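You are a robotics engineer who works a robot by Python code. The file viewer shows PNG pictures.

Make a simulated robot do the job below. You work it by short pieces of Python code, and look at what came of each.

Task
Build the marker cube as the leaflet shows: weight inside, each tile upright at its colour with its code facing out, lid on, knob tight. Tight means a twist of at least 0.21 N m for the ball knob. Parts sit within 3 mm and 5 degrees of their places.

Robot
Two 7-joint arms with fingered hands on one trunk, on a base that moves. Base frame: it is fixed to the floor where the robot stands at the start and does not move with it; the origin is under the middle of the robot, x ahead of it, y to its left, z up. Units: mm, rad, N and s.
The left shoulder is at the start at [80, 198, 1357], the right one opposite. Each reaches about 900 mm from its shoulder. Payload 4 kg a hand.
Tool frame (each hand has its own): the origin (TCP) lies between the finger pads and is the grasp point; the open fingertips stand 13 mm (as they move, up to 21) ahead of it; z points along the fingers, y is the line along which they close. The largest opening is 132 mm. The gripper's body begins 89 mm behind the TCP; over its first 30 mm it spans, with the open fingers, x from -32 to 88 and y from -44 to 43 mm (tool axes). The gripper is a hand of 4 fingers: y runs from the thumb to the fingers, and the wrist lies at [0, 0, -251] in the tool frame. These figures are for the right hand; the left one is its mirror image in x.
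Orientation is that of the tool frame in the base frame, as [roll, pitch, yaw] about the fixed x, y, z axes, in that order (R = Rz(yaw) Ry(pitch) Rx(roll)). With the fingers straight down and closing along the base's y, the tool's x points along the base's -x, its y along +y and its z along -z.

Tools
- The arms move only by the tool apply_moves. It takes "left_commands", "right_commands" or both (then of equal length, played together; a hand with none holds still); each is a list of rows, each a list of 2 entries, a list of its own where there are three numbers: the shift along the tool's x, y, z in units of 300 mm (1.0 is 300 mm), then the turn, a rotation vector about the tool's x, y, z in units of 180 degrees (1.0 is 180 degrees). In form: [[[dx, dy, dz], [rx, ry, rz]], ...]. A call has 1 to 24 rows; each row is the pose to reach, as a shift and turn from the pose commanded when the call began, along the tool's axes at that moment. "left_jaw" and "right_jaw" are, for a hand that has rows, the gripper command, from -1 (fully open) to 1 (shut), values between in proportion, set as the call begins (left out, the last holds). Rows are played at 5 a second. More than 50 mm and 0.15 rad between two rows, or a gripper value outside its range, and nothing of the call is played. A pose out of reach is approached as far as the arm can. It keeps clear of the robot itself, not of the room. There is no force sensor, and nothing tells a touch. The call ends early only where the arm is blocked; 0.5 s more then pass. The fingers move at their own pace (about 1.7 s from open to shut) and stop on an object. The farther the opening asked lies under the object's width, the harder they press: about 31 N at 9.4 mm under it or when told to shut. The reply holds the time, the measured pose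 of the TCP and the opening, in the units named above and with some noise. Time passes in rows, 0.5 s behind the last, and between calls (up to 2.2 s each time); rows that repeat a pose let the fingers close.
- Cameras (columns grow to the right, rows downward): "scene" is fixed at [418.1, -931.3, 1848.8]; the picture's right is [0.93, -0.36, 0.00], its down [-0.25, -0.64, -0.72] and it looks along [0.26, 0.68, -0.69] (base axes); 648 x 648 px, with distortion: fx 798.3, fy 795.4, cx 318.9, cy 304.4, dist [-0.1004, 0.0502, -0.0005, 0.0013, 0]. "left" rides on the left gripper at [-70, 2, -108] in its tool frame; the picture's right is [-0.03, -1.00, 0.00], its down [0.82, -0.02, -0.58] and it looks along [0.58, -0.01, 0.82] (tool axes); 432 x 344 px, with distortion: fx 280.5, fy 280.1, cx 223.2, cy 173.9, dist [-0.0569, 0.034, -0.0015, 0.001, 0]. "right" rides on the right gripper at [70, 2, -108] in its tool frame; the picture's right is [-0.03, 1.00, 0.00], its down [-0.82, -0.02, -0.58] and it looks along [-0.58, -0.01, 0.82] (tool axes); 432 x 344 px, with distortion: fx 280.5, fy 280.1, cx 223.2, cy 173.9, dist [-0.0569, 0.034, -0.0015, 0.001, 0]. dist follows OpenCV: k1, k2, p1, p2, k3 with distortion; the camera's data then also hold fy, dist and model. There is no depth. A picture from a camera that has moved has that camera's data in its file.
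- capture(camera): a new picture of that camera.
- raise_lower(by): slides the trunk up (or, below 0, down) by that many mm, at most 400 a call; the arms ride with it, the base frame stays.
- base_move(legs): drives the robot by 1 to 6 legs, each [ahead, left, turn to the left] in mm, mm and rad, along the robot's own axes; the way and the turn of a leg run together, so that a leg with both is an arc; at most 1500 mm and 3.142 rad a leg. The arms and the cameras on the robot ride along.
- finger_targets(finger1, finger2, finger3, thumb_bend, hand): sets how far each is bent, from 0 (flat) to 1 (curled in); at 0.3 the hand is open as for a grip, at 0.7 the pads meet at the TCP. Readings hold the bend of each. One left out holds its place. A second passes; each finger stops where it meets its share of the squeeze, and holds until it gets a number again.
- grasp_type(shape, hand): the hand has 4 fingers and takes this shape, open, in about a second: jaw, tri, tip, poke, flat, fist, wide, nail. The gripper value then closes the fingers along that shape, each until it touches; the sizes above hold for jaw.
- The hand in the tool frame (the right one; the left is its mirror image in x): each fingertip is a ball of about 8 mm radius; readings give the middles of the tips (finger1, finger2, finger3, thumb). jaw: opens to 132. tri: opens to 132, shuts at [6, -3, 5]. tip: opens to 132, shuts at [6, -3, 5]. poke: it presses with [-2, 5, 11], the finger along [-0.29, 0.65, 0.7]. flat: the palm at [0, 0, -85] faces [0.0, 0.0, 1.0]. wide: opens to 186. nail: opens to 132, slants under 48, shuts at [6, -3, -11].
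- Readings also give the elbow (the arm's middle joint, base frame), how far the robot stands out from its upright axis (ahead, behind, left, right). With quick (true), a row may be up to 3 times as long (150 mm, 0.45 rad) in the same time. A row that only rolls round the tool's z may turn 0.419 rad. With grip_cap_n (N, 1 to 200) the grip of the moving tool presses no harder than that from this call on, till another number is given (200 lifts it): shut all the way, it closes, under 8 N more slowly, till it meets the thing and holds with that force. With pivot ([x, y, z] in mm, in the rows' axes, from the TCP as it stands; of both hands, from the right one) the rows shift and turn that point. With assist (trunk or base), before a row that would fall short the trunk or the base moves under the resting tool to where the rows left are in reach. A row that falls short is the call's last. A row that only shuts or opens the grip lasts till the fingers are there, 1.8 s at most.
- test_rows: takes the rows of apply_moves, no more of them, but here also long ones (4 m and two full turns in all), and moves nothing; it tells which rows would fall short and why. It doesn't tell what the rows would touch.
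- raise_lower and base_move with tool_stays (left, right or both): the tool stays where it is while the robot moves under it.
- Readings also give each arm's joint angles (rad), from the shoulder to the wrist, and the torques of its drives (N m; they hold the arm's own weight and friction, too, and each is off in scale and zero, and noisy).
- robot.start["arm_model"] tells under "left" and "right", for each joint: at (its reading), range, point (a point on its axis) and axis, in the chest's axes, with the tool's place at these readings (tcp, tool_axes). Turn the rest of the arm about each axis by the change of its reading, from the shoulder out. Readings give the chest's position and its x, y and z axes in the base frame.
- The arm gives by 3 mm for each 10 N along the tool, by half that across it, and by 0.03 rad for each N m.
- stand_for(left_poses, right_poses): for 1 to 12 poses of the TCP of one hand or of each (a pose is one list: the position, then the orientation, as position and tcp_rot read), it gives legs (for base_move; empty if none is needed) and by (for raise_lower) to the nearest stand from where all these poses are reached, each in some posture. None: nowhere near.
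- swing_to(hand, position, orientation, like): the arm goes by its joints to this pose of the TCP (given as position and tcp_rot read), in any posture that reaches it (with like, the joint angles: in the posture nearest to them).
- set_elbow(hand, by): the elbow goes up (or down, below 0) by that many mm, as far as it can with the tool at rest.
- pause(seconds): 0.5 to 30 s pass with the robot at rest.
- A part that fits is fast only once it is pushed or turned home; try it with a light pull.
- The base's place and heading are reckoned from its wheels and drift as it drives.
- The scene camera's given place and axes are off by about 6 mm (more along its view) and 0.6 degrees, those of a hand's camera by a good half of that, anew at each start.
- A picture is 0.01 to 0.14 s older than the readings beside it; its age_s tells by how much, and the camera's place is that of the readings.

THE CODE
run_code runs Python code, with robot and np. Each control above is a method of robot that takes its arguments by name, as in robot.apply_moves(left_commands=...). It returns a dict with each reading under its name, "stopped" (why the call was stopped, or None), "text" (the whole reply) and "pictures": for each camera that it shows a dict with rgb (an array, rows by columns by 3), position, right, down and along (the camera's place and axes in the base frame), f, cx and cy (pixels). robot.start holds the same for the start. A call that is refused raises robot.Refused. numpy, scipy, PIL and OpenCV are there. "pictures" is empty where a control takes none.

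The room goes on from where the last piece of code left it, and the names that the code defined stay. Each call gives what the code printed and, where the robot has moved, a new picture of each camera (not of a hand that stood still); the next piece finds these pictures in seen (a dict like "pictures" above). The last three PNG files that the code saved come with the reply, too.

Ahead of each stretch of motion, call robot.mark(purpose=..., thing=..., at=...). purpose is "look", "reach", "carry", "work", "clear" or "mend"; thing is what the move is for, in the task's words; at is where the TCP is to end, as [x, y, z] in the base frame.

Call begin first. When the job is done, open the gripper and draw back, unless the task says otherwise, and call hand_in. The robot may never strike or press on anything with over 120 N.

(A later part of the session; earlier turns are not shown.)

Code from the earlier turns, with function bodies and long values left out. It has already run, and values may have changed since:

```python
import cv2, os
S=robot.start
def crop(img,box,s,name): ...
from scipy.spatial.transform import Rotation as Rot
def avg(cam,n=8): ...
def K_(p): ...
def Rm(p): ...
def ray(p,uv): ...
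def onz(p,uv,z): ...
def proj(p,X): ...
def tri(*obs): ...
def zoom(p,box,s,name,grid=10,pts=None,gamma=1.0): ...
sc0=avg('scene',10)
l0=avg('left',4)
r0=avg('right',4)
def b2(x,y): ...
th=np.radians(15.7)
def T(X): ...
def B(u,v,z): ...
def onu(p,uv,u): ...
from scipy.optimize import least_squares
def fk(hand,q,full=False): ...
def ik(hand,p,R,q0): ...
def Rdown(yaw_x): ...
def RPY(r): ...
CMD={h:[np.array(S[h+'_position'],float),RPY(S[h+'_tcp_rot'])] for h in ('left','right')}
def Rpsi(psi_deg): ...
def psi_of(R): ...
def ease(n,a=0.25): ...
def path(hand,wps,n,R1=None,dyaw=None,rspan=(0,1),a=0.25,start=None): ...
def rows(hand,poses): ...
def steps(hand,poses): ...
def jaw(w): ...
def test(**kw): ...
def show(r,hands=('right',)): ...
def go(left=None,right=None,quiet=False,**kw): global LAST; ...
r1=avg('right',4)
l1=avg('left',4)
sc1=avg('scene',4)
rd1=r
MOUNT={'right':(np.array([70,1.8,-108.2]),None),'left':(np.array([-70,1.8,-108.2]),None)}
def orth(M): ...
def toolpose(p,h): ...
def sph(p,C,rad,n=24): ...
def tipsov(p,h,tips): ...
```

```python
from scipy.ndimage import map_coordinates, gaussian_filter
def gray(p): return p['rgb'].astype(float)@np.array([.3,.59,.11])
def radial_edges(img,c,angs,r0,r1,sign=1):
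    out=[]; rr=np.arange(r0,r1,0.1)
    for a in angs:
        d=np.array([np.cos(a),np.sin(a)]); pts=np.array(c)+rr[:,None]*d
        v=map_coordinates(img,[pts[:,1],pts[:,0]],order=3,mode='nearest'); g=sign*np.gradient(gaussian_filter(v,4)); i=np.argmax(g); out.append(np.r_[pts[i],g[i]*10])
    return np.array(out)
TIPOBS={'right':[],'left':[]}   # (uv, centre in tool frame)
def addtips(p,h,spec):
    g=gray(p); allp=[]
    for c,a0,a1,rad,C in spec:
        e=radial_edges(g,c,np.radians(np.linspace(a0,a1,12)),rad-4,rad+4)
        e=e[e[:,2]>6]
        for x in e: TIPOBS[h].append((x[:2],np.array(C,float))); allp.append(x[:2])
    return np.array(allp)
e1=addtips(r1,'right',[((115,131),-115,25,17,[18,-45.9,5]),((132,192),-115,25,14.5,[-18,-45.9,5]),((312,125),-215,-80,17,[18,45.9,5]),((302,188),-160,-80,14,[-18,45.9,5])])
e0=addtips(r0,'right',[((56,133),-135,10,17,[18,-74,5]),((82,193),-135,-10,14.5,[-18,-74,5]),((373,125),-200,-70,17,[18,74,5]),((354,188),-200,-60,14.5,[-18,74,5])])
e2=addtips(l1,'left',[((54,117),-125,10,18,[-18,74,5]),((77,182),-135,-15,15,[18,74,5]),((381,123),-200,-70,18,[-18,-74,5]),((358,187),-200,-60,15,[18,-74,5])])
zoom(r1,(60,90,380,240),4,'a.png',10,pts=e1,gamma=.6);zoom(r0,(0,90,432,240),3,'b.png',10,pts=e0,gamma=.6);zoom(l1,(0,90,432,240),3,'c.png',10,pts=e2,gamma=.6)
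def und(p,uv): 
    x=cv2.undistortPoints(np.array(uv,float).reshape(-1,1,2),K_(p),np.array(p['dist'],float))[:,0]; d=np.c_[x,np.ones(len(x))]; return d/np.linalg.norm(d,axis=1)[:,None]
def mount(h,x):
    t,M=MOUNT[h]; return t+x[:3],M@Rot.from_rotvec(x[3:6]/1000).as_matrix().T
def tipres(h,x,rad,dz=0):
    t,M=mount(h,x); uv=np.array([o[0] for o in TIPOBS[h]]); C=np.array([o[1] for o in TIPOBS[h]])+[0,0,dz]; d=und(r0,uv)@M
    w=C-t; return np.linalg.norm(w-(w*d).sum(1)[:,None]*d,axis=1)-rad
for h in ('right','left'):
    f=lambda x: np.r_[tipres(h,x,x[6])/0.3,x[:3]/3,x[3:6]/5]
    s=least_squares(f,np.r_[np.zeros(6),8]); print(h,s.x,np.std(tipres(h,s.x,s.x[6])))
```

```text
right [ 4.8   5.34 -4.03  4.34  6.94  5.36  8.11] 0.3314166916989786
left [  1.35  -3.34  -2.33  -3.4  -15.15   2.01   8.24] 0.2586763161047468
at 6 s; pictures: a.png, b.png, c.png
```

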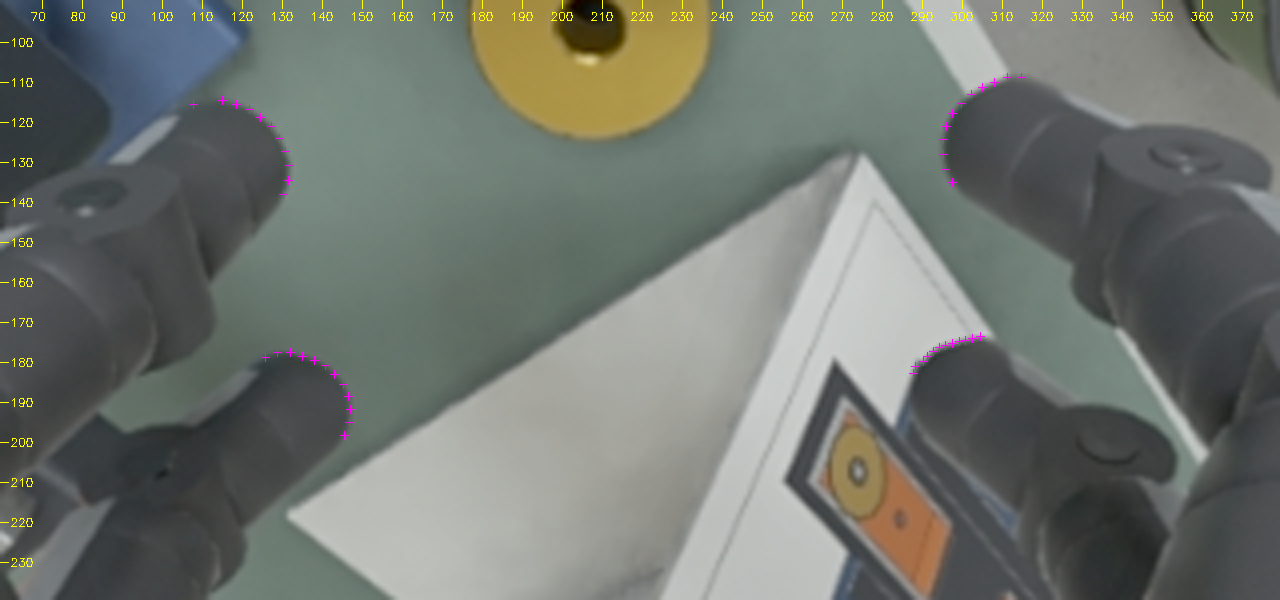

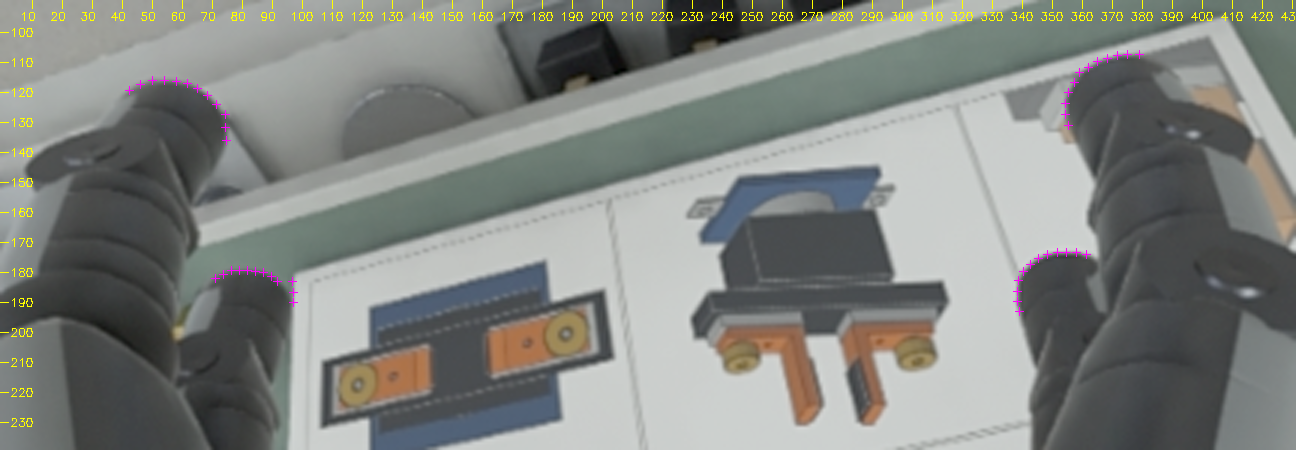

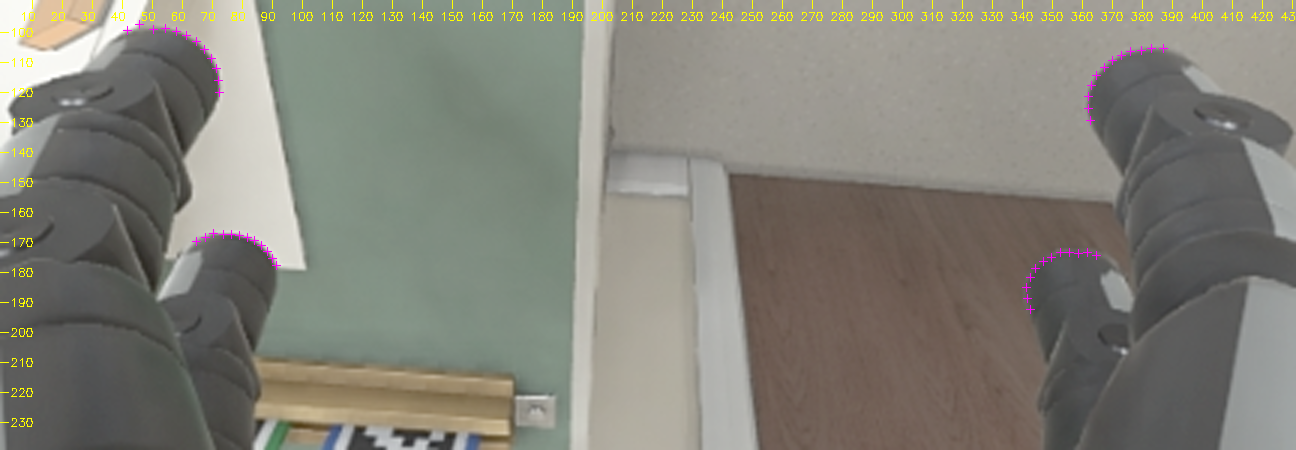

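```python
PIC={'sc':(sc0,'scene'),'l0':(l0,'left'),'l1':(l1,'left'),'r0':(r0,'right'),'r1':(r1,'right')}
OB={'Gbl':{'sc':(106.7,321),'l0':(347.5,61),'r0':(407.5,94.5),'l1':(72.5,30.8)},
'Gbr':{'sc':(228,475),'r0':(97,180),'r1':(275.3,127.6)},
'nutR':{'sc':(230,429.4),'r0':(118.3,217.2),'r1':(274.1,207.6)},
'nutL':{'sc':(197.2,389.8),'r0':(187.8,200.3),'r1':(324.5,265)},
'foot':{'sc':(326,418.3),'r1':(131,218.3)},
'W':{'sc':(263.8,489.2),'r1':(207.2,95.3)},
'clampR':{'sc':(329.5,358.3),'r1':(147,285)},
'estop':{'sc':(30,541),'l0':(277,110),'r1':(409,102)},
'lidhole':{'sc':(279,229),'l1':(126.1,279.4)},
'lidfar':{'sc':(286.8,214.5),'l1':(154.5,290)},
'blueL':{'sc':(208,210),'l1':(151.3,272)},'blueR':{'sc':(229.3,229),'l1':(95,269)},
'tabFL':{'sc':(306.5,188.6),'l1':(187.4,312.3)},
'tabNL':{'l0':(239.4,108.6),'l1':(197,12.5)}}
CAL={'scene':np.zeros(6),'left':np.zeros(6),'right':np.zeros(6)}
def fix(p,h,x=None):
    x=CAL[h] if x is None else x; q=dict(p)
    if h=='scene':
        M=orth(Rm(p))@Rot.from_rotvec(x[3:]/1000).as_matrix().T; pos=np.array(p['position'])+x[:3]
    else:
        t,R=toolpose(p,h); tm,Mm=mount(h,x); pos=t+R@tm; M=Mm@R.T
    q['position']=pos; q['right'],q['down'],q['along']=M; return q
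names=list(OB)
X0=np.array([tri(*[(PIC[k][0],uv) for k,uv in OB[n].items()])[0] for n in names])
def f(x):
    c={'scene':x[:6],'left':x[6:12],'right':x[12:18]}; X=x[21:].reshape(-1,3); F={k:fix(p,h,c[h]) for k,(p,h) in PIC.items()}
    res=[(proj(F[k],X[i])[0]-uv)/0.6 for i,n in enumerate(names) for k,uv in OB[n].items()]
    return np.r_[np.concatenate(res),x[:3]/6,x[3:6]/8,x[6:9]/3,x[9:12]/5,x[12:15]/3,x[15:18]/5,tipres('right',c['right'],x[18],x[19])/1.0,tipres('left',c['left'],x[18],x[19])/1.0,x[19]/1,x[20],(X[names.index('tabFL'),2]-X[names.index('tabNL'),2])/.3,(X[names.index('foot'),2]-2-X[names.index('tabNL'),2])/1]
s=least_squares(f,np.r_[np.zeros(18),8,0,0,X0.ravel()],loss='soft_l1',f_scale=2)
CAL={'scene':s.x[:6],'left':s.x[6:12],'right':s.x[12:18]}; print(CAL,s.x[18:20]); PT=dict(zip(names,s.x[21:].reshape(-1,3)))
for n in names: print(n,T(PT[n]),[np.round(proj(fix(*PIC[k]),PT[n])[0]-uv,1).tolist() for k,uv in OB[n].items()])
sc=fix(sc0,'scene'); ZT=PT['tabNL'][2]
def vert(p,uvtop,base):
    o,d=ray(p,uvtop); t=((base[:2]-o[:2])@d[:2])/(d[:2]@d[:2]); return o+d*t
zp=ZT+10
A_,B_,C_=[onz(sc,uv,zp) for uv in [(290,264.3),(336.5,304.7),(395,273.7)]]; cen=(A_+C_)/2
print(T(A_),T(B_),T(C_),T(cen)); print('plate bottom',T(vert(sc,(336.8,308),B_)))
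print('rod top',T(vert(sc,(344.2,224),cen)),'shoulder',T(vert(sc,(343.8,235.5),cen)))
p12=onz(sc,(339.5,287.5),zp); print('post',T(p12),T(vert(sc,(340,254),p12)))
rr=fix(r1,'right'); print('weight dia',np.linalg.norm(onz(rr,(177.2,94),PT['W'][2])-onz(rr,(237.4,94),PT['W'][2])),'hole',np.linalg.norm(onz(rr,(198,96),PT['W'][2])-onz(rr,(216.3,96),PT['W'][2])))
```

```text
{'scene': array([ 0.66, -1.31,  0.68, -4.28, -7.99,  5.12]), 'left': array([-0.27, -1.99, -0.85,  4.15, -0.77, -0.46]), 'right': array([ 6.04,  3.64, -2.57, -4.9 , -3.46, -0.92])} [8.26 0.38]
Gbl [460.46  54.27 804.8 ] [[0.6, 0.8], [-0.1, -0.1], [0.7, -0.1], [-0.3, -0.0]]
Gbr [ 463.41 -364.72  804.84] [[-0.6, 0.1], [0.3, 0.6], [-0.1, -0.3]]
nutR [ 494.87 -329.51  859.7 ] [[0.1, 0.1], [0.2, 0.3], [0.2, -0.2]]
nutL [ 493.92 -231.01  860.  ] [[0.0, 0.3], [0.2, 0.2], [0.1, -0.0]]
foot [ 656.43 -362.58  801.1 ] [[0.1, -0.1], [0.1, -0.1]]
W [ 489.69 -428.74  821.5 ] [[0.2, -0.1], [0.1, -0.1]]
clampR [ 744.18 -254.16  797.27] [[-0.5, -0.5], [-0.4, -0.4]]
estop [173.31  83.16 253.54] [[-0.2, 0.1], [0.2, 0.4], [-0.5, 0.3]]
lidhole [862.1   74.83 824.2 ] [[-0.0, 0.1], [0.0, 0.1]]
lidfar [913.4  120.98 810.35] [[-0.0, 0.1], [0.0, 0.1]]
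blueL [737.59 139.78 889.97] [[0.1, -0.4], [-0.1, -0.3]]
blueR [740.07  63.15 889.67] [[0.1, -0.4], [-0.1, -0.3]]
tabFL [1012.79  186.7   799.01] [[0.0, -0.0], [0.0, -0.0]]
tabNL [432.73 181.35 799.  ] [[0.3, 0.1], [0.2, 0.1]]
[826.63 -15.27 809.  ] [ 830.77 -162.3   809.  ] [ 977.82 -159.5   809.  ] [902.23 -87.38 809.  ]
plate bottom [ 831.37 -162.79  800.36]
rod top [902.57 -87.66 921.84] shoulder [902.64 -87.72 894.03]
post [ 864.68 -127.43  809.  ] [ 863.64 -126.59  893.61]
weight dia 46.782774518859725 hole 14.273152032922697
at 6 s; pictures: none, as the robot has not moved
```

```python
def actual(h='right'):
    p=robot.capture(camera=h)['pictures'][h]; return toolpose(p,h)
pa,Ra=actual(); off=pa-CMD['right'][0]; print('offset',T(off))
W=PT['W']; tgt=np.array([W[0],W[1],820.5])-off
pr=path('right',[[tgt[0],tgt[1],880],tgt],8)
r=go(right=pr,right_jaw=jaw(56))
r2=avg('right',3); print('actual',T(toolpose(r2,'right')[0]))
zoom(r2,(60,60,380,300),4,'a.png',10,pts=proj(fix(r2,'right'),[W]))
```

```text
offset [-1.26 -0.31 -1.5 ]
right T [ 492.21 -430.35  831.9 ] err [ 1.26 -1.92  9.9 ] rot err deg [-0.2  -1.61 -0.31] psi -125.3 w 55.4
   q [0.164, 0.276, 0.738, 0.501, 2.581, 1.798, -0.382] tau [-2.32, 6.59, 2.21, 1.0, -0.02, 0.38, -0.04]
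   tips [[18.8, 35.4, 5.0], [-17.9, 34.1, 5.1], [-17.9, -33.7, 2.7], [17.4, -36.0, 5.0]] bend [0.53, 0.53, 0.55, 0.53]
t 7.7 chest [-0.1, 0.5, 1354.5] base [-1.9, -0.9, 0.003] stopped None
actual [ 492.62 -429.83  829.63]
at 8 s; pictures: scene, right, a.png
```

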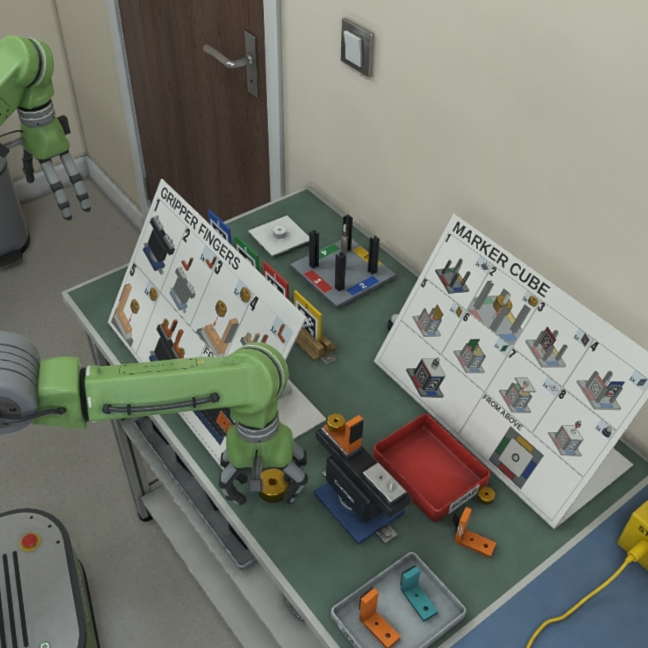

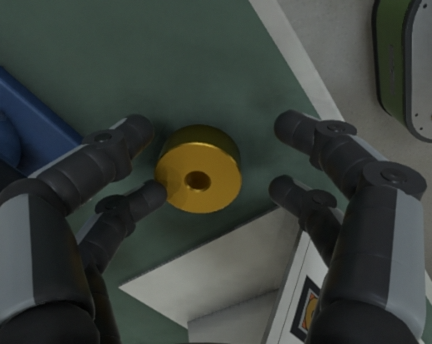

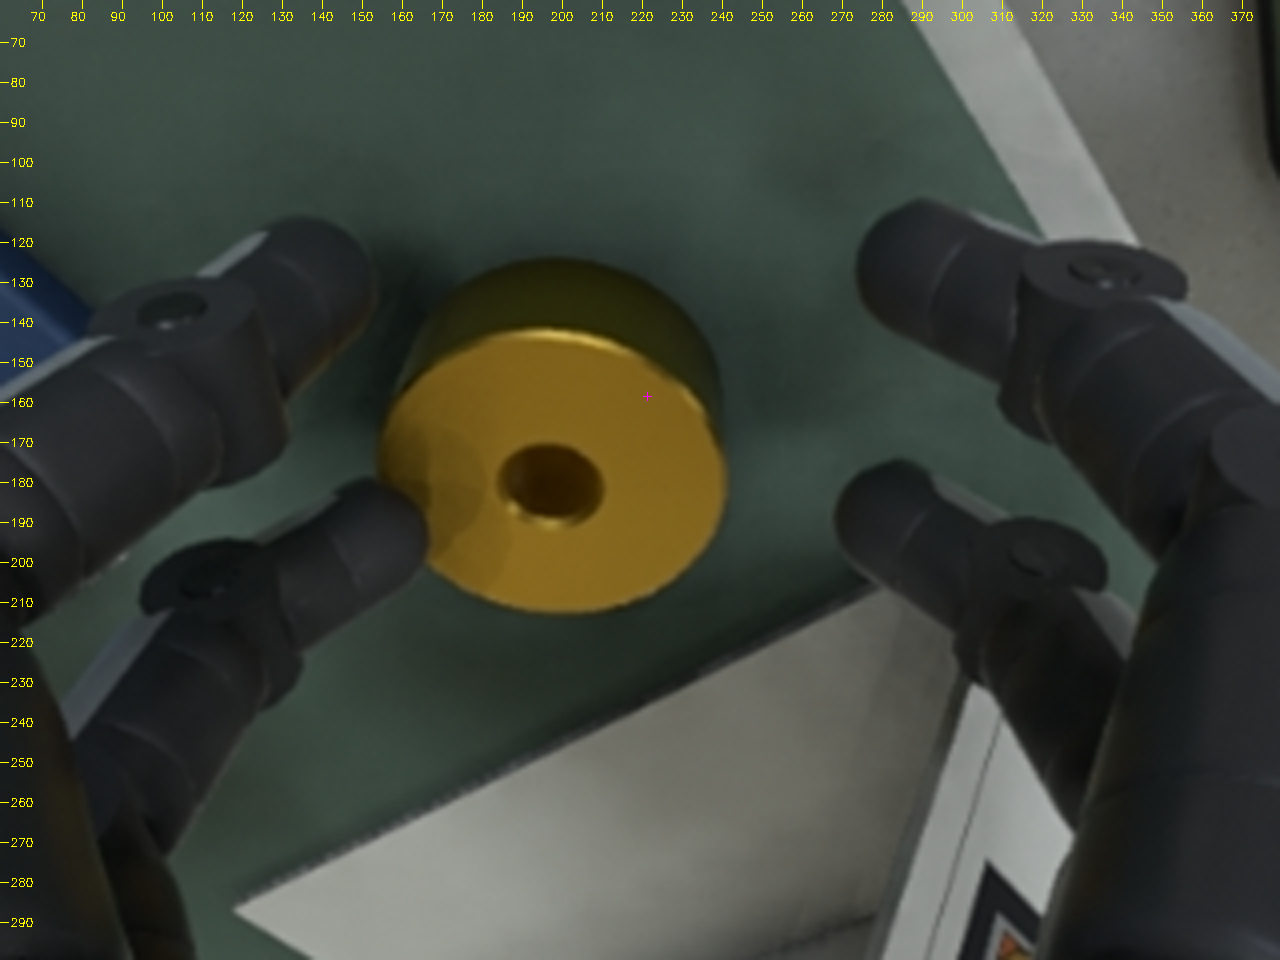

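```python
sc2=avg('scene',4)
zoom(sc2,(210,430,330,530),8,'a.png',10,pts=proj(sc,[W]))
zoom(sc0,(210,430,330,530),8,'b.png',10,pts=proj(sc,[W]))
f2=fix(r2,'right'); print('foot pred',proj(f2,[PT['foot']]),'seen (117.5,287)')
t,R=toolpose(r2,'right')
for z in (818,821.5,825):
    X=onz(f2,(197,180),z); print(z,T(X),R.T@(X-t),np.linalg.norm(onz(f2,(153.7,176),z)-onz(f2,(241,180),z)))
print(r['text'])
print([T(p[0]) for p in pr])
```

```text
foot pred [[118.36 287.87]] seen (117.5,287)
818 [ 510.3  -423.68  818.  ] [-15.17 -10.52  12.03] 47.590753391880135
821.5 [ 508.32 -425.51  821.5 ] [-12.55 -10.06   8.5 ] 46.22236998033859
825 [ 506.33 -427.34  825.  ] [-9.93 -9.6   4.97] 44.85398656879705
t: 7.7
left_position: [396.6, 330.2, 1011.4]
left_tcp_rot: [3.138, -0.003, 0.35]
left_gripper_width: 132.0
left_shape: jaw
left_bend: [0.3, 0.3, 0.3, 0.3]
left_fingertips: [[-17.7, 74.0, 5.2], [17.3, 74.3, 4.5], [17.3, -73.8, 5.0], [-18.0, -74.0, 5.2]]
left_joint angles: [0.396, -0.628, 1.564, 1.133, 1.316, -2.88, -0.304]
left_joint torques: [-0.38, 6.43, 11.24, 4.76, 0.01, 0.08, 0.06]
left_elbow: [132.6, 220.5, 1149.5]
right_position: [590.3, -281.1, 831.9]
right_tcp_rot: [-3.114, 0.006, -1.913]
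right_gripper_width: 55.4
right_shape: jaw
right_bend: [0.53, 0.53, 0.55, 0.53]
right_fingertips: [[18.8, 35.4, 5.0], [-17.9, 34.1, 5.1], [-17.9, -33.7, 2.7], [17.4, -36.0, 5.0]]
right_joint angles: [0.164, 0.276, 0.738, 0.501, 2.581, 1.798, -0.382]
right_joint torques: [-2.32, 6.59, 2.21, 1.0, -0.02, 0.38, -0.04]
right_elbow: [286.1, -233.2, 1135.6]
right joints allow a turn about the tool's z of: [3.491, -2.618]
trunk travel left (down, up): [-767.0, 73.0]
robot x, y, heading: [-1.9, -0.9, 0.003]
stands out: [663.0, 275.0, 418.0, 372.0]
chest position: [-0.1, 0.5, 1354.5]
chest axes: [[1.0, -0.0001, 0.0002], [0.0001, 1.0, -0.0007], [-0.0002, 0.0007, 1.0]]
[array([ 485.56, -424.48,  920.06]), array([ 488.21, -426.42,  906.6 ]), array([ 490.47, -428.07,  890.37]), array([ 490.95, -428.43,  873.92]), array([ 490.95, -428.43,  857.44]), array([ 490.95, -428.43,  840.96]), array([ 490.95, -428.43,  827.1 ]), array([ 490.95, -428.43,  822.  ])]
at 8 s; pictures: a.png, b.png
```

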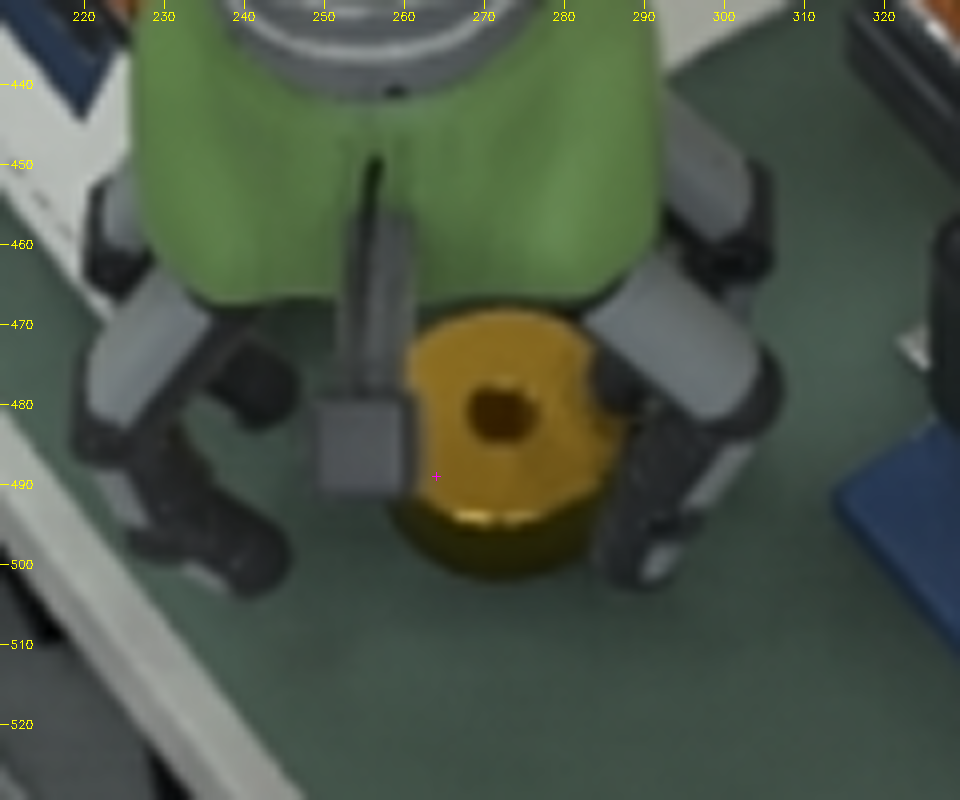

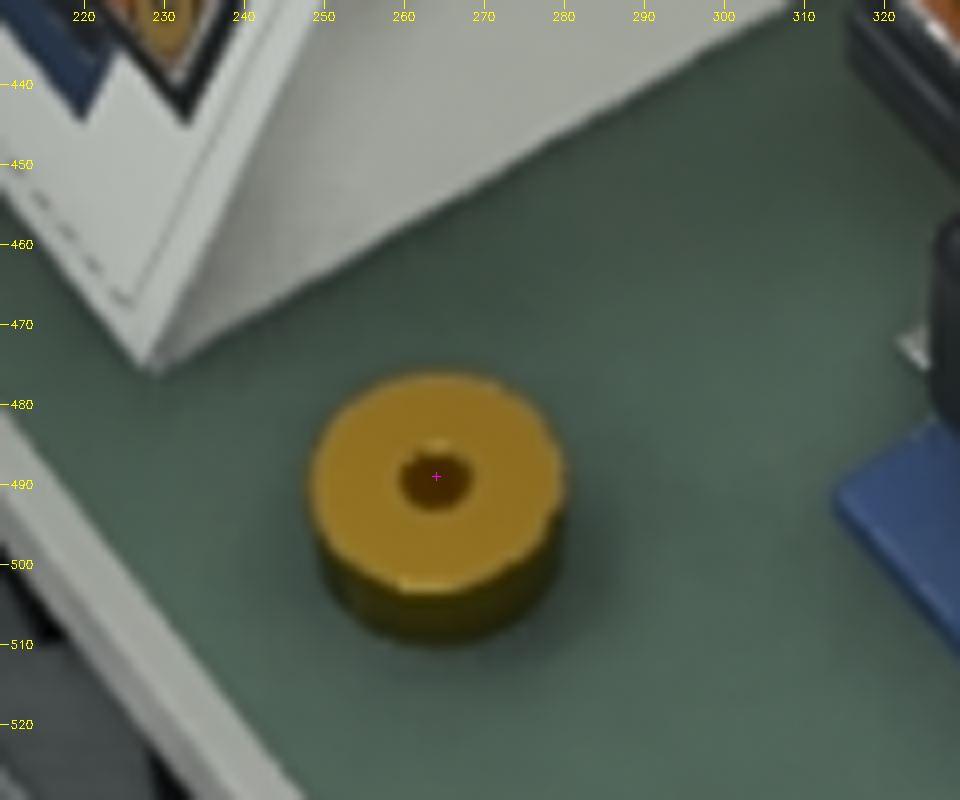

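```python
qa=np.array(rd1['right_joint angles']); qb=np.array(r['right_joint angles'])
print('fk a',fk('right',qa)[0]+np.array(rd1['chest position']),rd1['right_position'])
print('fk b',fk('right',qb)[0]+np.array(r['chest position']),r['right_position'], np.degrees(Rot.from_matrix(fk('right',qb)[1]@CMD['right'][1].T).as_rotvec()))
dq=qb-qa; print(dq)
for i in range(7):
    e=np.zeros(7); e[i]=dq[i]*0.01; print(i+1,'share of the move',(fk('right',qb+e)[0]-fk('right',qb)[0])*100)
for k in np.linspace(0,1,6): print(k,fk('right',qa+dq*k)[0])
print('slid',B(508.3,-425.5,0)-B(489.7,-428.7,0))
```

```text
fk a [ 581.58 -278.14  926.28] [580.0, -277.8, 923.0]
fk b [ 588.25 -281.55  831.35] [590.3, -281.1, 831.9] [-0.16 -1.53 -0.39]
[ 0.01  0.12 -0.33  0.01  0.17 -0.33  0.17]
1 share of the move [-0.42 -2.55 -0.  ]
2 share of the move [59.33 -9.86 59.5 ]
3 share of the move [-119.45   19.89 -157.16]
4 share of the move [ 4.2  -0.7   4.33]
5 share of the move [ 7.04 42.51  0.12]
6 share of the move [ 53.08 -47.03   1.65]
7 share of the move [ 0.   -0.01  0.  ]
0.0 [ 577.88 -278.44 -428.22]
0.2 [ 580.94 -280.14 -447.58]
0.4 [ 583.54 -281.33 -466.79]
0.6000000000000001 [ 585.66 -282.03 -485.82]
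0.8 [ 587.27 -282.27 -504.62]
1.0 [ 588.35 -282.05 -523.15]
slid [17.04  8.11  0.  ]
at 8 s; pictures: none, as the robot has not moved
```

```python
print(tri((sc,(272.2,481.3)),(f2,(197,180))))
W2=tri((sc,(272.2,481.3)),(f2,(197,180)))[0]; print(T(W2))
f1=fix(r1,'right')
print('plate corner',T(onz(sc,(313.7,492),808)),T(onz(f1,(121,98),808)),T(onz(sc,(358,543),802)))
print('body top corner',T(tri((sc,(326.3,459)),(f1,(86,118)))[0]),tri((sc,(326.3,459)),(f1,(86,118)))[1])
for z in (870,890,910): print(z,'rail end',T(onz(sc,(315.5,430),z)),'body',T(onz(sc,(326.3,459),z)))
```

```text
(array([ 602.53, -274.92,  826.51]), [0.39, 0.39])
[ 505.66 -427.71  826.51]
plate corner [ 552.42 -469.79  808.  ] [ 552.35 -467.    808.  ] [ 555.12 -575.25  802.  ]
body top corner [ 568.44 -470.62  861.57] [12.85, 12.85]
870 rail end [ 596.42 -413.95  870.  ] body [ 577.51 -466.69  870.  ]
890 rail end [ 587.32 -426.15  890.  ] body [ 568.79 -477.81  890.  ]
910 rail end [ 578.22 -438.34  910.  ] body [ 560.08 -488.92  910.  ]
at 8 s; pictures: none, as the robot has not moved
```

```python
W2=B(508.3,-425.5,821.5)
robot.mark(purpose='mend',thing='weight',at=[float(W2[0]),float(W2[1]),820.5])
p0=CMD['right'][0]; tg=np.array([W2[0],W2[1],843.])-off
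pr=path('right',[p0+[0,0,17],tg],6)
r=go(right=pr)
r3=avg('right',3); t,R=toolpose(r3,'right'); print('actual',T(t))
f3=fix(r3,'right')
zoom(r3,(60,60,380,300),4,'a.png',10,pts=proj(f3,[W2]))
```

```text
right T [ 507.45 -425.28  845.4 ] err [-2.11 -0.09  0.9 ] rot err deg [-0.21  0.1  -0.25] psi -125.2 w 55.4
   q [0.141, 0.36, 0.71, 0.452, 2.557, 1.843, -0.382] tau [-1.37, 16.19, 10.85, 6.78, -0.37, -0.06, -0.02]
   tips [[18.8, 35.4, 5.0], [-17.9, 34.1, 5.1], [-17.9, -35.7, 5.3], [17.4, -36.0, 5.0]] bend [0.53, 0.53, 0.53, 0.53]
t 9.3 chest [2.9, 0.9, 1355.5] base [-1.9, -0.9, 0.003] stopped None
actual [ 508.45 -425.85  843.92]
at 9 s; pictures: scene, right, a.png
```

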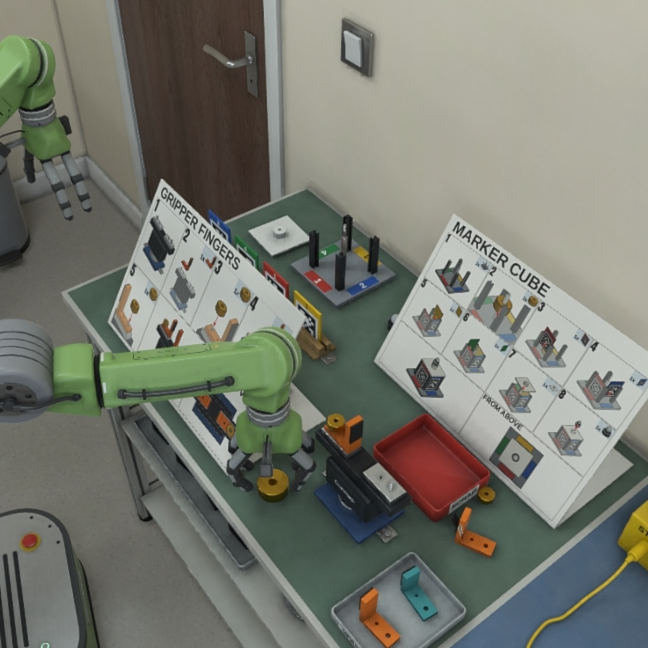

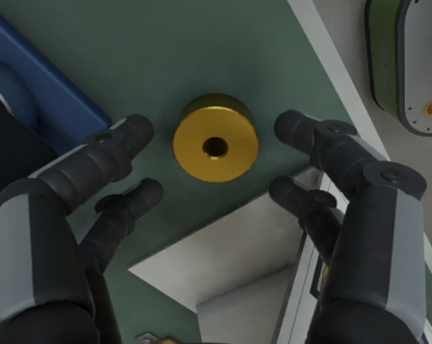

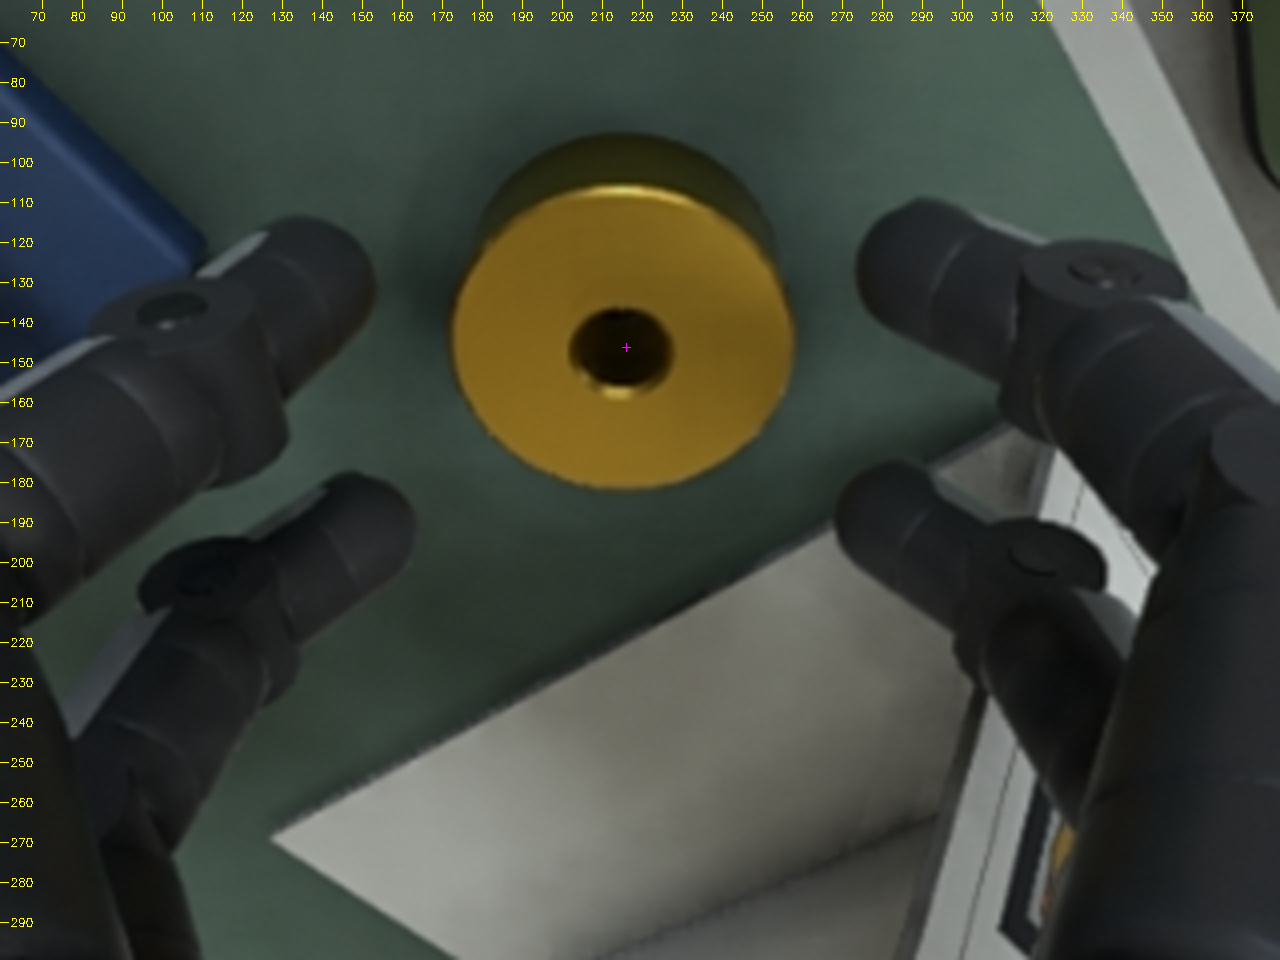

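```python
def onz_many(p,uv,z):
    d=und(p,uv)@Rm(p); o=np.array(p['position']); return o+d*((z-o[2])/d[:,2])[:,None]
def circfit(X):
    A=np.c_[2*X[:,:2],np.ones(len(X))]; c=np.linalg.lstsq(A,(X[:,:2]**2).sum(1),rcond=None)[0]; rad=np.sqrt(c[2]+c[0]**2+c[1]**2); return c[:2],rad,np.std(np.linalg.norm(X[:,:2]-c[:2],axis=1))
ea=radial_edges(r1['rgb'][...,0].astype(float),(207.3,94.3),np.radians(np.linspace(0,360,40)),26,33,-1)[:,:2]
eb=radial_edges(r3['rgb'][...,0].astype(float),(215.3,143.5),np.radians(np.linspace(0,360,40)),35,46,-1)[:,:2]
for z in (818,820,822,824,826):
    a=circfit(onz_many(f1,ea,z));b=circfit(onz_many(f3,eb,z)); print(z,a[1:],b[1:],T(np.r_[b[0],z]))
```

```text
818 (np.float64(23.84193136855047), np.float64(0.2600376351858086)) (np.float64(23.957064598606376), np.float64(0.2698122752255495)) [ 510.24 -423.75  818.  ]
820 (np.float64(23.621552689776244), np.float64(0.2576340232641151)) (np.float64(23.607317677223975), np.float64(0.2658733113251851)) [ 509.51 -424.63  820.  ]
822 (np.float64(23.401174010998965), np.float64(0.2552304113424218)) (np.float64(23.257570755839424), np.float64(0.261934347424848)) [ 508.79 -425.52  822.  ]
824 (np.float64(23.180795332219176), np.float64(0.2528267994207238)) (np.float64(22.907823834443416), np.float64(0.25799538352450013)) [ 508.06 -426.41  824.  ]
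826 (np.float64(22.960416653449165), np.float64(0.2504231874990358)) (np.float64(22.558076913055412), np.float64(0.2540564196241518)) [ 507.33 -427.3   826.  ]
at 9 s; pictures: none, as the robot has not moved
```

```python
off=t-CMD['right'][0]; tg=B(509.2,-425,820)
robot.mark(purpose='reach',thing='weight',at=tg.tolist())
r=go(right=path('right',[tg-off],4),quiet=True)
print(T(actual()[0]))
if abs(actual()[0][2]-820)<2.5:
    r=go(right=[tuple(CMD['right'])],right_jaw=1.0,grip_cap_n=22)
r4=avg('right',3); t,R=toolpose(r4,'right'); print('actual',T(t))
zoom(r4,(60,60,380,300),4,'a.png',10)
```

```text
[ 508.36 -425.57  820.81]
right T [ 508.91 -425.28  821.2 ] err [-1.4  -0.94  0.62] rot err deg [-0.1   0.06 -0.25] psi -125.2 w 28.3
   q [0.14, 0.401, 0.616, 0.443, 2.599, 1.754, -0.34] tau [-1.69, 17.14, 11.67, 7.46, -0.36, -0.1, 0.02]
   tips [[17.4, 19.3, 4.0], [-18.3, 22.5, 4.4], [-17.4, -23.3, 4.9], [19.6, -18.8, 4.2]] bend [0.64, 0.61, 0.61, 0.62]
t 12.7 chest [3.0, 0.6, 1355.5] base [-1.9, -0.9, 0.003] stopped None
actual [ 509.29 -424.38  819.29]
at 13 s; pictures: scene, right, a.png
```

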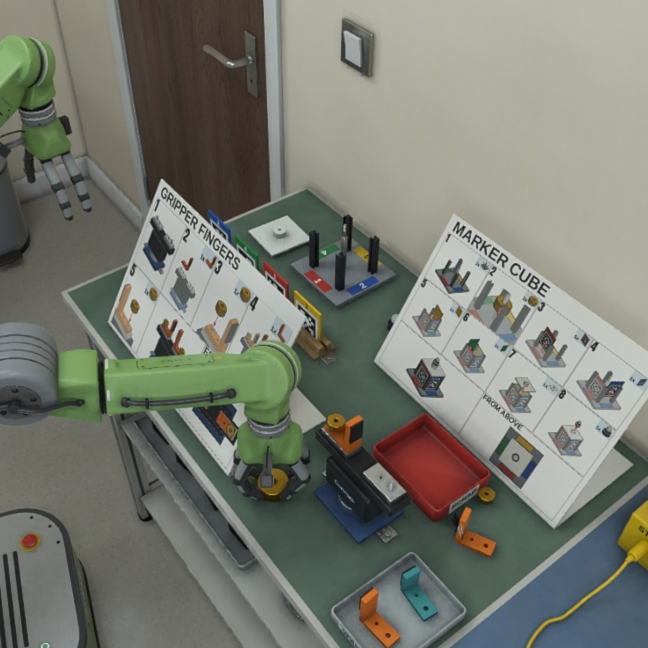

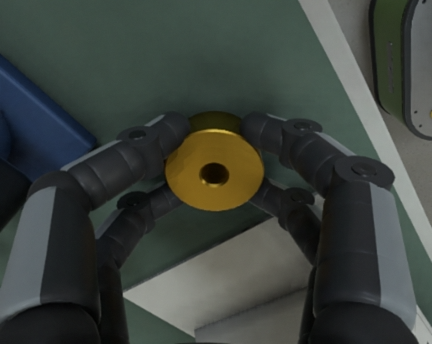

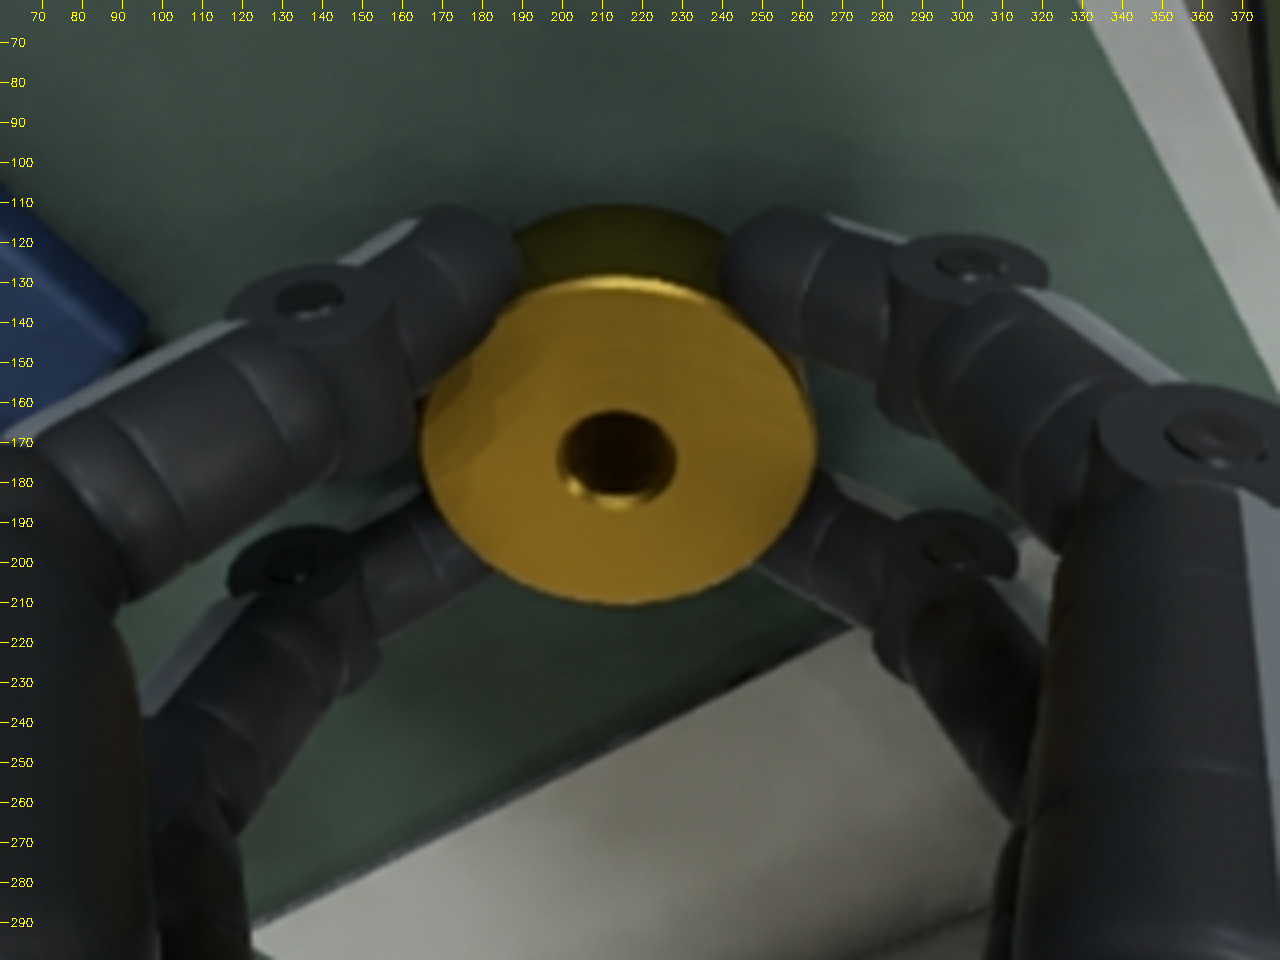

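```python
def rob(u0,v0,hd):
    c=B(u0,v0,0); a=np.radians(hd)+th; Rb=Rot.from_rotvec([0,0,a]).as_matrix(); return c,Rb
def chk(hand,stand,chz,P_,R_,q0=None):
    c,Rb=rob(*stand); p=Rb.T@(P_-c)-[3,0,chz]; R=Rb.T@R_
    best=None
    for j7 in (-2,0,2):
        q=np.array([-0.3,0.,0.9,0.9,2.3,2.2,j7]) if hand=='right' else np.array([-1,-0.3,1.2,1.,1.0,-2.5,j7])
        q,e=ik(hand,p,R,q)
        if best is None or e<best[1]-1e-3: best=(q,e)
    pts=fk(hand,best[0],True)[2]; el=[T(Rb@(x+[3,0,chz])+c) for x in pts[[2,3]]]
    return best[0],round(best[1],1),np.round(el[0]),np.round(el[1])
kn=onz(sc,(393,326),808); print('knob',T(kn))
st=(688,530,-28)
for n,P_,psi,chz in [('weight',(902,-87,841),90,1355),('weight hi',(902,-87,965),90,1355),('blue pick',(741,101,885),90,1355),('blue lift',(741,101,935),90,1355),('blue carry',(800,20,1000),120,1355),('yellow pick',(741,-183,885),90,1355),('green pick',(741,5,885),270,1355),('yellow hi',(943,-87,1000),270,1355),('yellow',(943,-87,888),270,1355),('blue',(902,-128,888),180,1355),('lid',(862,75,820),180,1355),('knob',(885,-270,815),90,1250),('knob',(885,-270,815),90,1200)]:
    print(n,*chk('right',st,chz,B(*P_),Rpsi(psi)))
print('left park',*chk('left',st,1355,B(870,390,1000),Rpsi(-90)))
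pr=path('right',[B(507,-425,900),B(440,-405,985),[360,-260,1005]],23,R1=Rdown(np.radians(118)),dyaw=-132.7,rspan=(0.15,1))
pl=path('left',[[385,130,1005],[230,-35,1000]],23,R1=Rdown(np.radians(-62)),dyaw=-82)
test(left=pl,right=pr)
```

```text
knob [ 881.08 -267.62  808.  ]
weight [0.55 0.12 0.62 0.96 2.42 2.1  1.38] 0.0 [ 677.  299. 1188.] [ 748.  178. 1089.]
weight hi [0.55 0.09 0.89 1.01 2.04 2.64 1.  ] 0.0 [ 674.  304. 1188.] [ 755.  166. 1124.]
blue pick [ 0.75 -0.76  0.82  1.86  2.18  2.47  0.94] 0.0 [ 629.  427. 1234.] [ 644.  384. 1068.]
blue lift [ 0.75 -0.86  1.04  1.84  1.98  2.71  0.74] 0.0 [ 625.  437. 1246.] [ 647.  376. 1087.]
blue carry [ 0.66 -0.74  1.59  1.18  1.94  2.76  0.26] 0.0 [ 620.  420. 1231.] [ 682.  284. 1147.]
yellow pick [0.93 0.27 0.64 0.84 2.38 2.18 0.96] 0.0 [ 673.  273. 1193.] [ 696.  120. 1118.]
green pick [ 0.85 -0.61  1.11  1.34  2.27  2.34 -2.21] 0.0 [ 645.  410. 1217.] [ 671.  300. 1087.]
yellow hi [ 0.48  0.13  1.13  0.69  2.12  2.55 -1.99] 0.0 [ 679.  299. 1189.] [ 776.  158. 1172.]
yellow [ 0.48  0.16  0.77  0.83  2.37  2.19 -1.74] 0.0 [ 682.  295. 1189.] [ 770.  166. 1118.]
blue [ 0.6   0.28  0.57  0.92  2.35  2.23 -0.31] 0.0 [ 689.  276. 1194.] [ 759.  143. 1111.]
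lid [ 0.4  -0.43  0.66  1.53  2.36  2.2  -0.1 ] 0.0 [ 623.  371. 1202.] [ 670.  313. 1047.]
knob [ 0.73  1.28 -0.21  0.33  2.64  1.67  1.42] 4.5 [ 723.  166. 1203.] [ 780.   12. 1154.]
knob [0.73 1.12 0.1  0.35 2.53 1.91 1.31] 0.0 [ 719.  175. 1127.] [ 779.   16. 1103.]
left park [-1.02 -0.95  1.56  1.45  1.29 -2.85 -0.35] 0.0 [ 843.  802. 1257.] [ 852.  676. 1140.]
left max step [23.96  0.07]
right max step [20.4   0.13]
left hand would fall short: row 5, 6, 7, 8, 9, 10, 11, 12, 13, 14, 15, 16, 17, 18, 19, 20, 21, 22, 23 (row 5: the arm would meet the robot's body; short by 18.0 mm and 0.052 rad; another posture of the arm reaches the last pose; with assist the robot looks for a place from which the rows are in reach)
right hand would fall short: row 19, 20, 21, 22, 23 (row 19: the arm would meet the robot's body; short by 16.0 mm and 0.122 rad; no clear posture reaches the last pose from here; it does with the base -71.0 mm ahead and 71.0 to the left; it does with the tool turned by [-0.227, -0.122, 0.0] rad about the base axes; with assist the robot looks for a place from which the rows are in reach)
left fingertips at the last pose, as now bent (base frame): [[155.0, -54.0, 995.0], [172.0, -86.0, 995.0], [302.0, -16.0, 995.0], [285.0, 15.0, 995.0]]
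right fingertips at the last pose, as now bent (base frame): [[367.0, -237.0, 1001.0], [387.0, -267.0, 1000.0], [347.0, -288.0, 1000.0], [333.0, -252.0, 1001.0]]
at 13 s; pictures: scene
```

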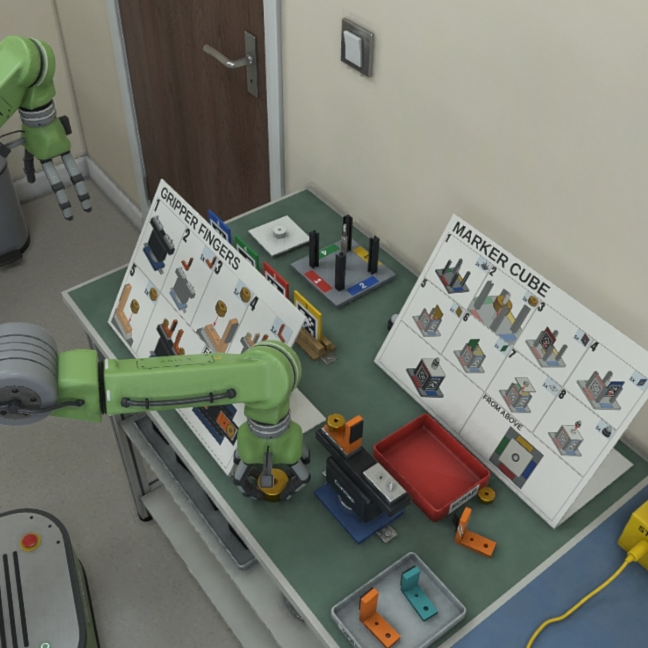

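```python
import re
def probe(hand,ang,z,phi=180,rs=range(520,190,-20)):
    sh=np.array([81,198*(1 if hand=='left' else -1),0]); a=np.radians(ang); d=np.array([np.cos(a),np.sin(a),0])
    rs=list(rs); R=Rdown(a+np.radians(phi))
    poses=[(sh+d*r_+[0,0,z],R) for r_ in rs]
    t=robot.test_rows(**{hand+'_commands':rows(hand,poses)})['text'].split('\n')[0]
    m=re.search(r'\(row (\d+): ([^;]*);',t)
    return (rs[int(m.group(1))-1],m.group(2),'other posture' if 'another posture' in t else '') if m else 'all'
for z in (1000,885):
    for ang in (0,-20,-40,-60): print('R',z,ang,probe('right',ang,z))
for z in (1000,900):
    for ang in (20,0,-20,-40,-60): print('L',z,ang,probe('left',ang,z,phi=0))
```

```text
R 1000 0 (200, 'joint 2, 6 at its end (1 is at the shoulder)', '')
R 1000 -20 (320, "the arm would meet the robot's body", '')
R 1000 -40 (320, "the arm would meet the robot's body", '')
R 1000 -60 (200, 'joint 2, 6 at its end (1 is at the shoulder)', '')
R 885 0 all
R 885 -20 all
R 885 -40 all
R 885 -60 all
L 1000 20 (320, "the arm would meet the robot's body", '')
L 1000 0 (200, 'joint 2, 6 at its end (1 is at the shoulder)', '')
L 1000 -20 (200, 'joint 2, 6 at its end (1 is at the shoulder)', '')
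L 1000 -40 (520, "the arm would meet the robot's body", '')
L 1000 -60 (520, "the arm would meet the robot's body", '')
L 900 20 (260, "the arm would meet the robot's body", 'other posture')
L 900 0 all
L 900 -20 all
L 900 -40 all
L 900 -60 (520, "the arm would meet the robot's body", 'other posture')
at 13 s; pictures: scene
```

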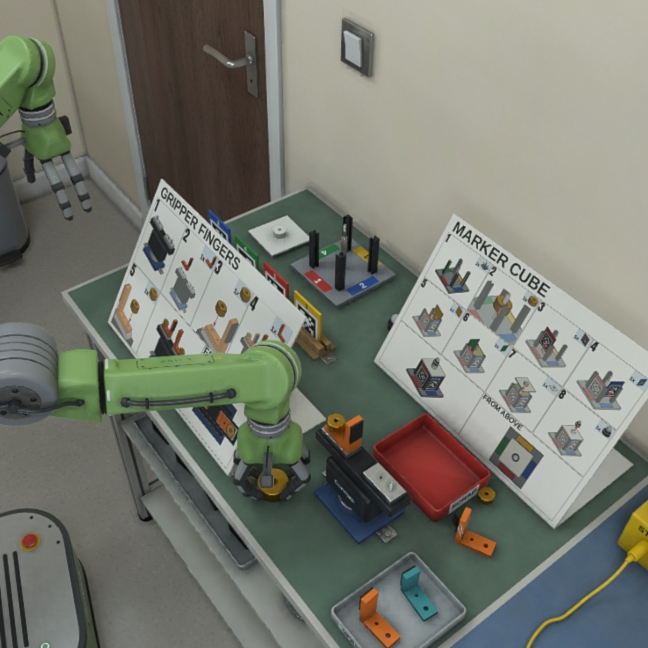

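```python
pr=path('right',[B(507,-425,900),B(440,-405,965),[365,-268,975]],23,R1=Rdown(np.radians(118)),dyaw=-132.7,rspan=(0.15,1))
pl=path('left',[[420,190,990],[340,30,975],[230,-35,975]],23,R1=Rdown(np.radians(-62)),dyaw=-82)
test(left=pl,right=pr)
def foot(u,v,hd):
    t=np.linspace(0,2*np.pi,200); x=np.where(np.cos(t)>0,135,-165)+110*np.cos(t); y=145*np.sign(np.sin(t))+110*np.sin(t)
    P_=np.c_[x,y]; P_=np.vstack([P_+(np.roll(P_,1,0)-P_)*k for k in np.linspace(0,1,20)]); a=np.radians(hd)
    return P_@np.array([[np.cos(a),np.sin(a)],[-np.sin(a),np.cos(a)]])+[u,v]
WP=np.array([[-2,0,-15.5],[130,470,-28],[420,570,-28],[688,530,-28]],float)
for a,b in zip(WP,WP[1:]):
    m=[];hh=[]
    for k in np.linspace(0,1,30):
        u,v,hd=a+(b-a)*k; F=foot(u,v,hd); d=np.hypot(np.maximum(427-F[:,0],0),np.maximum(F[:,1]-194,0)).min(); m.append(d)
        c,s_=np.cos(np.radians(hd)),np.sin(np.radians(hd)); H_=np.array([u+365*c+268*s_,v+365*s_-268*c])
        hh.append(np.hypot(max(520-H_[0],H_[0]-612,0),max(H_[1]-54,0)))
    print('table gap',round(min(m)),'hand to leaflet',round(min(hh)),'wall gap',round(1013-F[:,0].max()),H_)
```

```text
left max step [25.17  0.07]
right max step [19.23  0.13]
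right hand would fall short: row 21, 22, 23 (row 21: the arm would meet the robot's body; short by 7.0 mm and 0.105 rad; the last pose is in reach with the trunk moved by 50.0 mm; with assist the robot looks for a place from which the rows are in reach)
left fingertips at the last pose, as now bent (base frame): [[155.0, -54.0, 970.0], [172.0, -86.0, 970.0], [302.0, -16.0, 970.0], [286.0, 15.0, 970.0]]
right fingertips at the last pose, as now bent (base frame): [[372.0, -245.0, 971.0], [392.0, -275.0, 970.0], [352.0, -296.0, 970.0], [338.0, -260.0, 971.0]]
table gap 105 hand to leaflet 194 wall gap 586 [326.46  62.01]
table gap 50 hand to leaflet 71 wall gap 296 [616.46 162.01]
table gap 35 hand to leaflet 108 wall gap 28 [884.46 122.01]
at 13 s; pictures: scene
```

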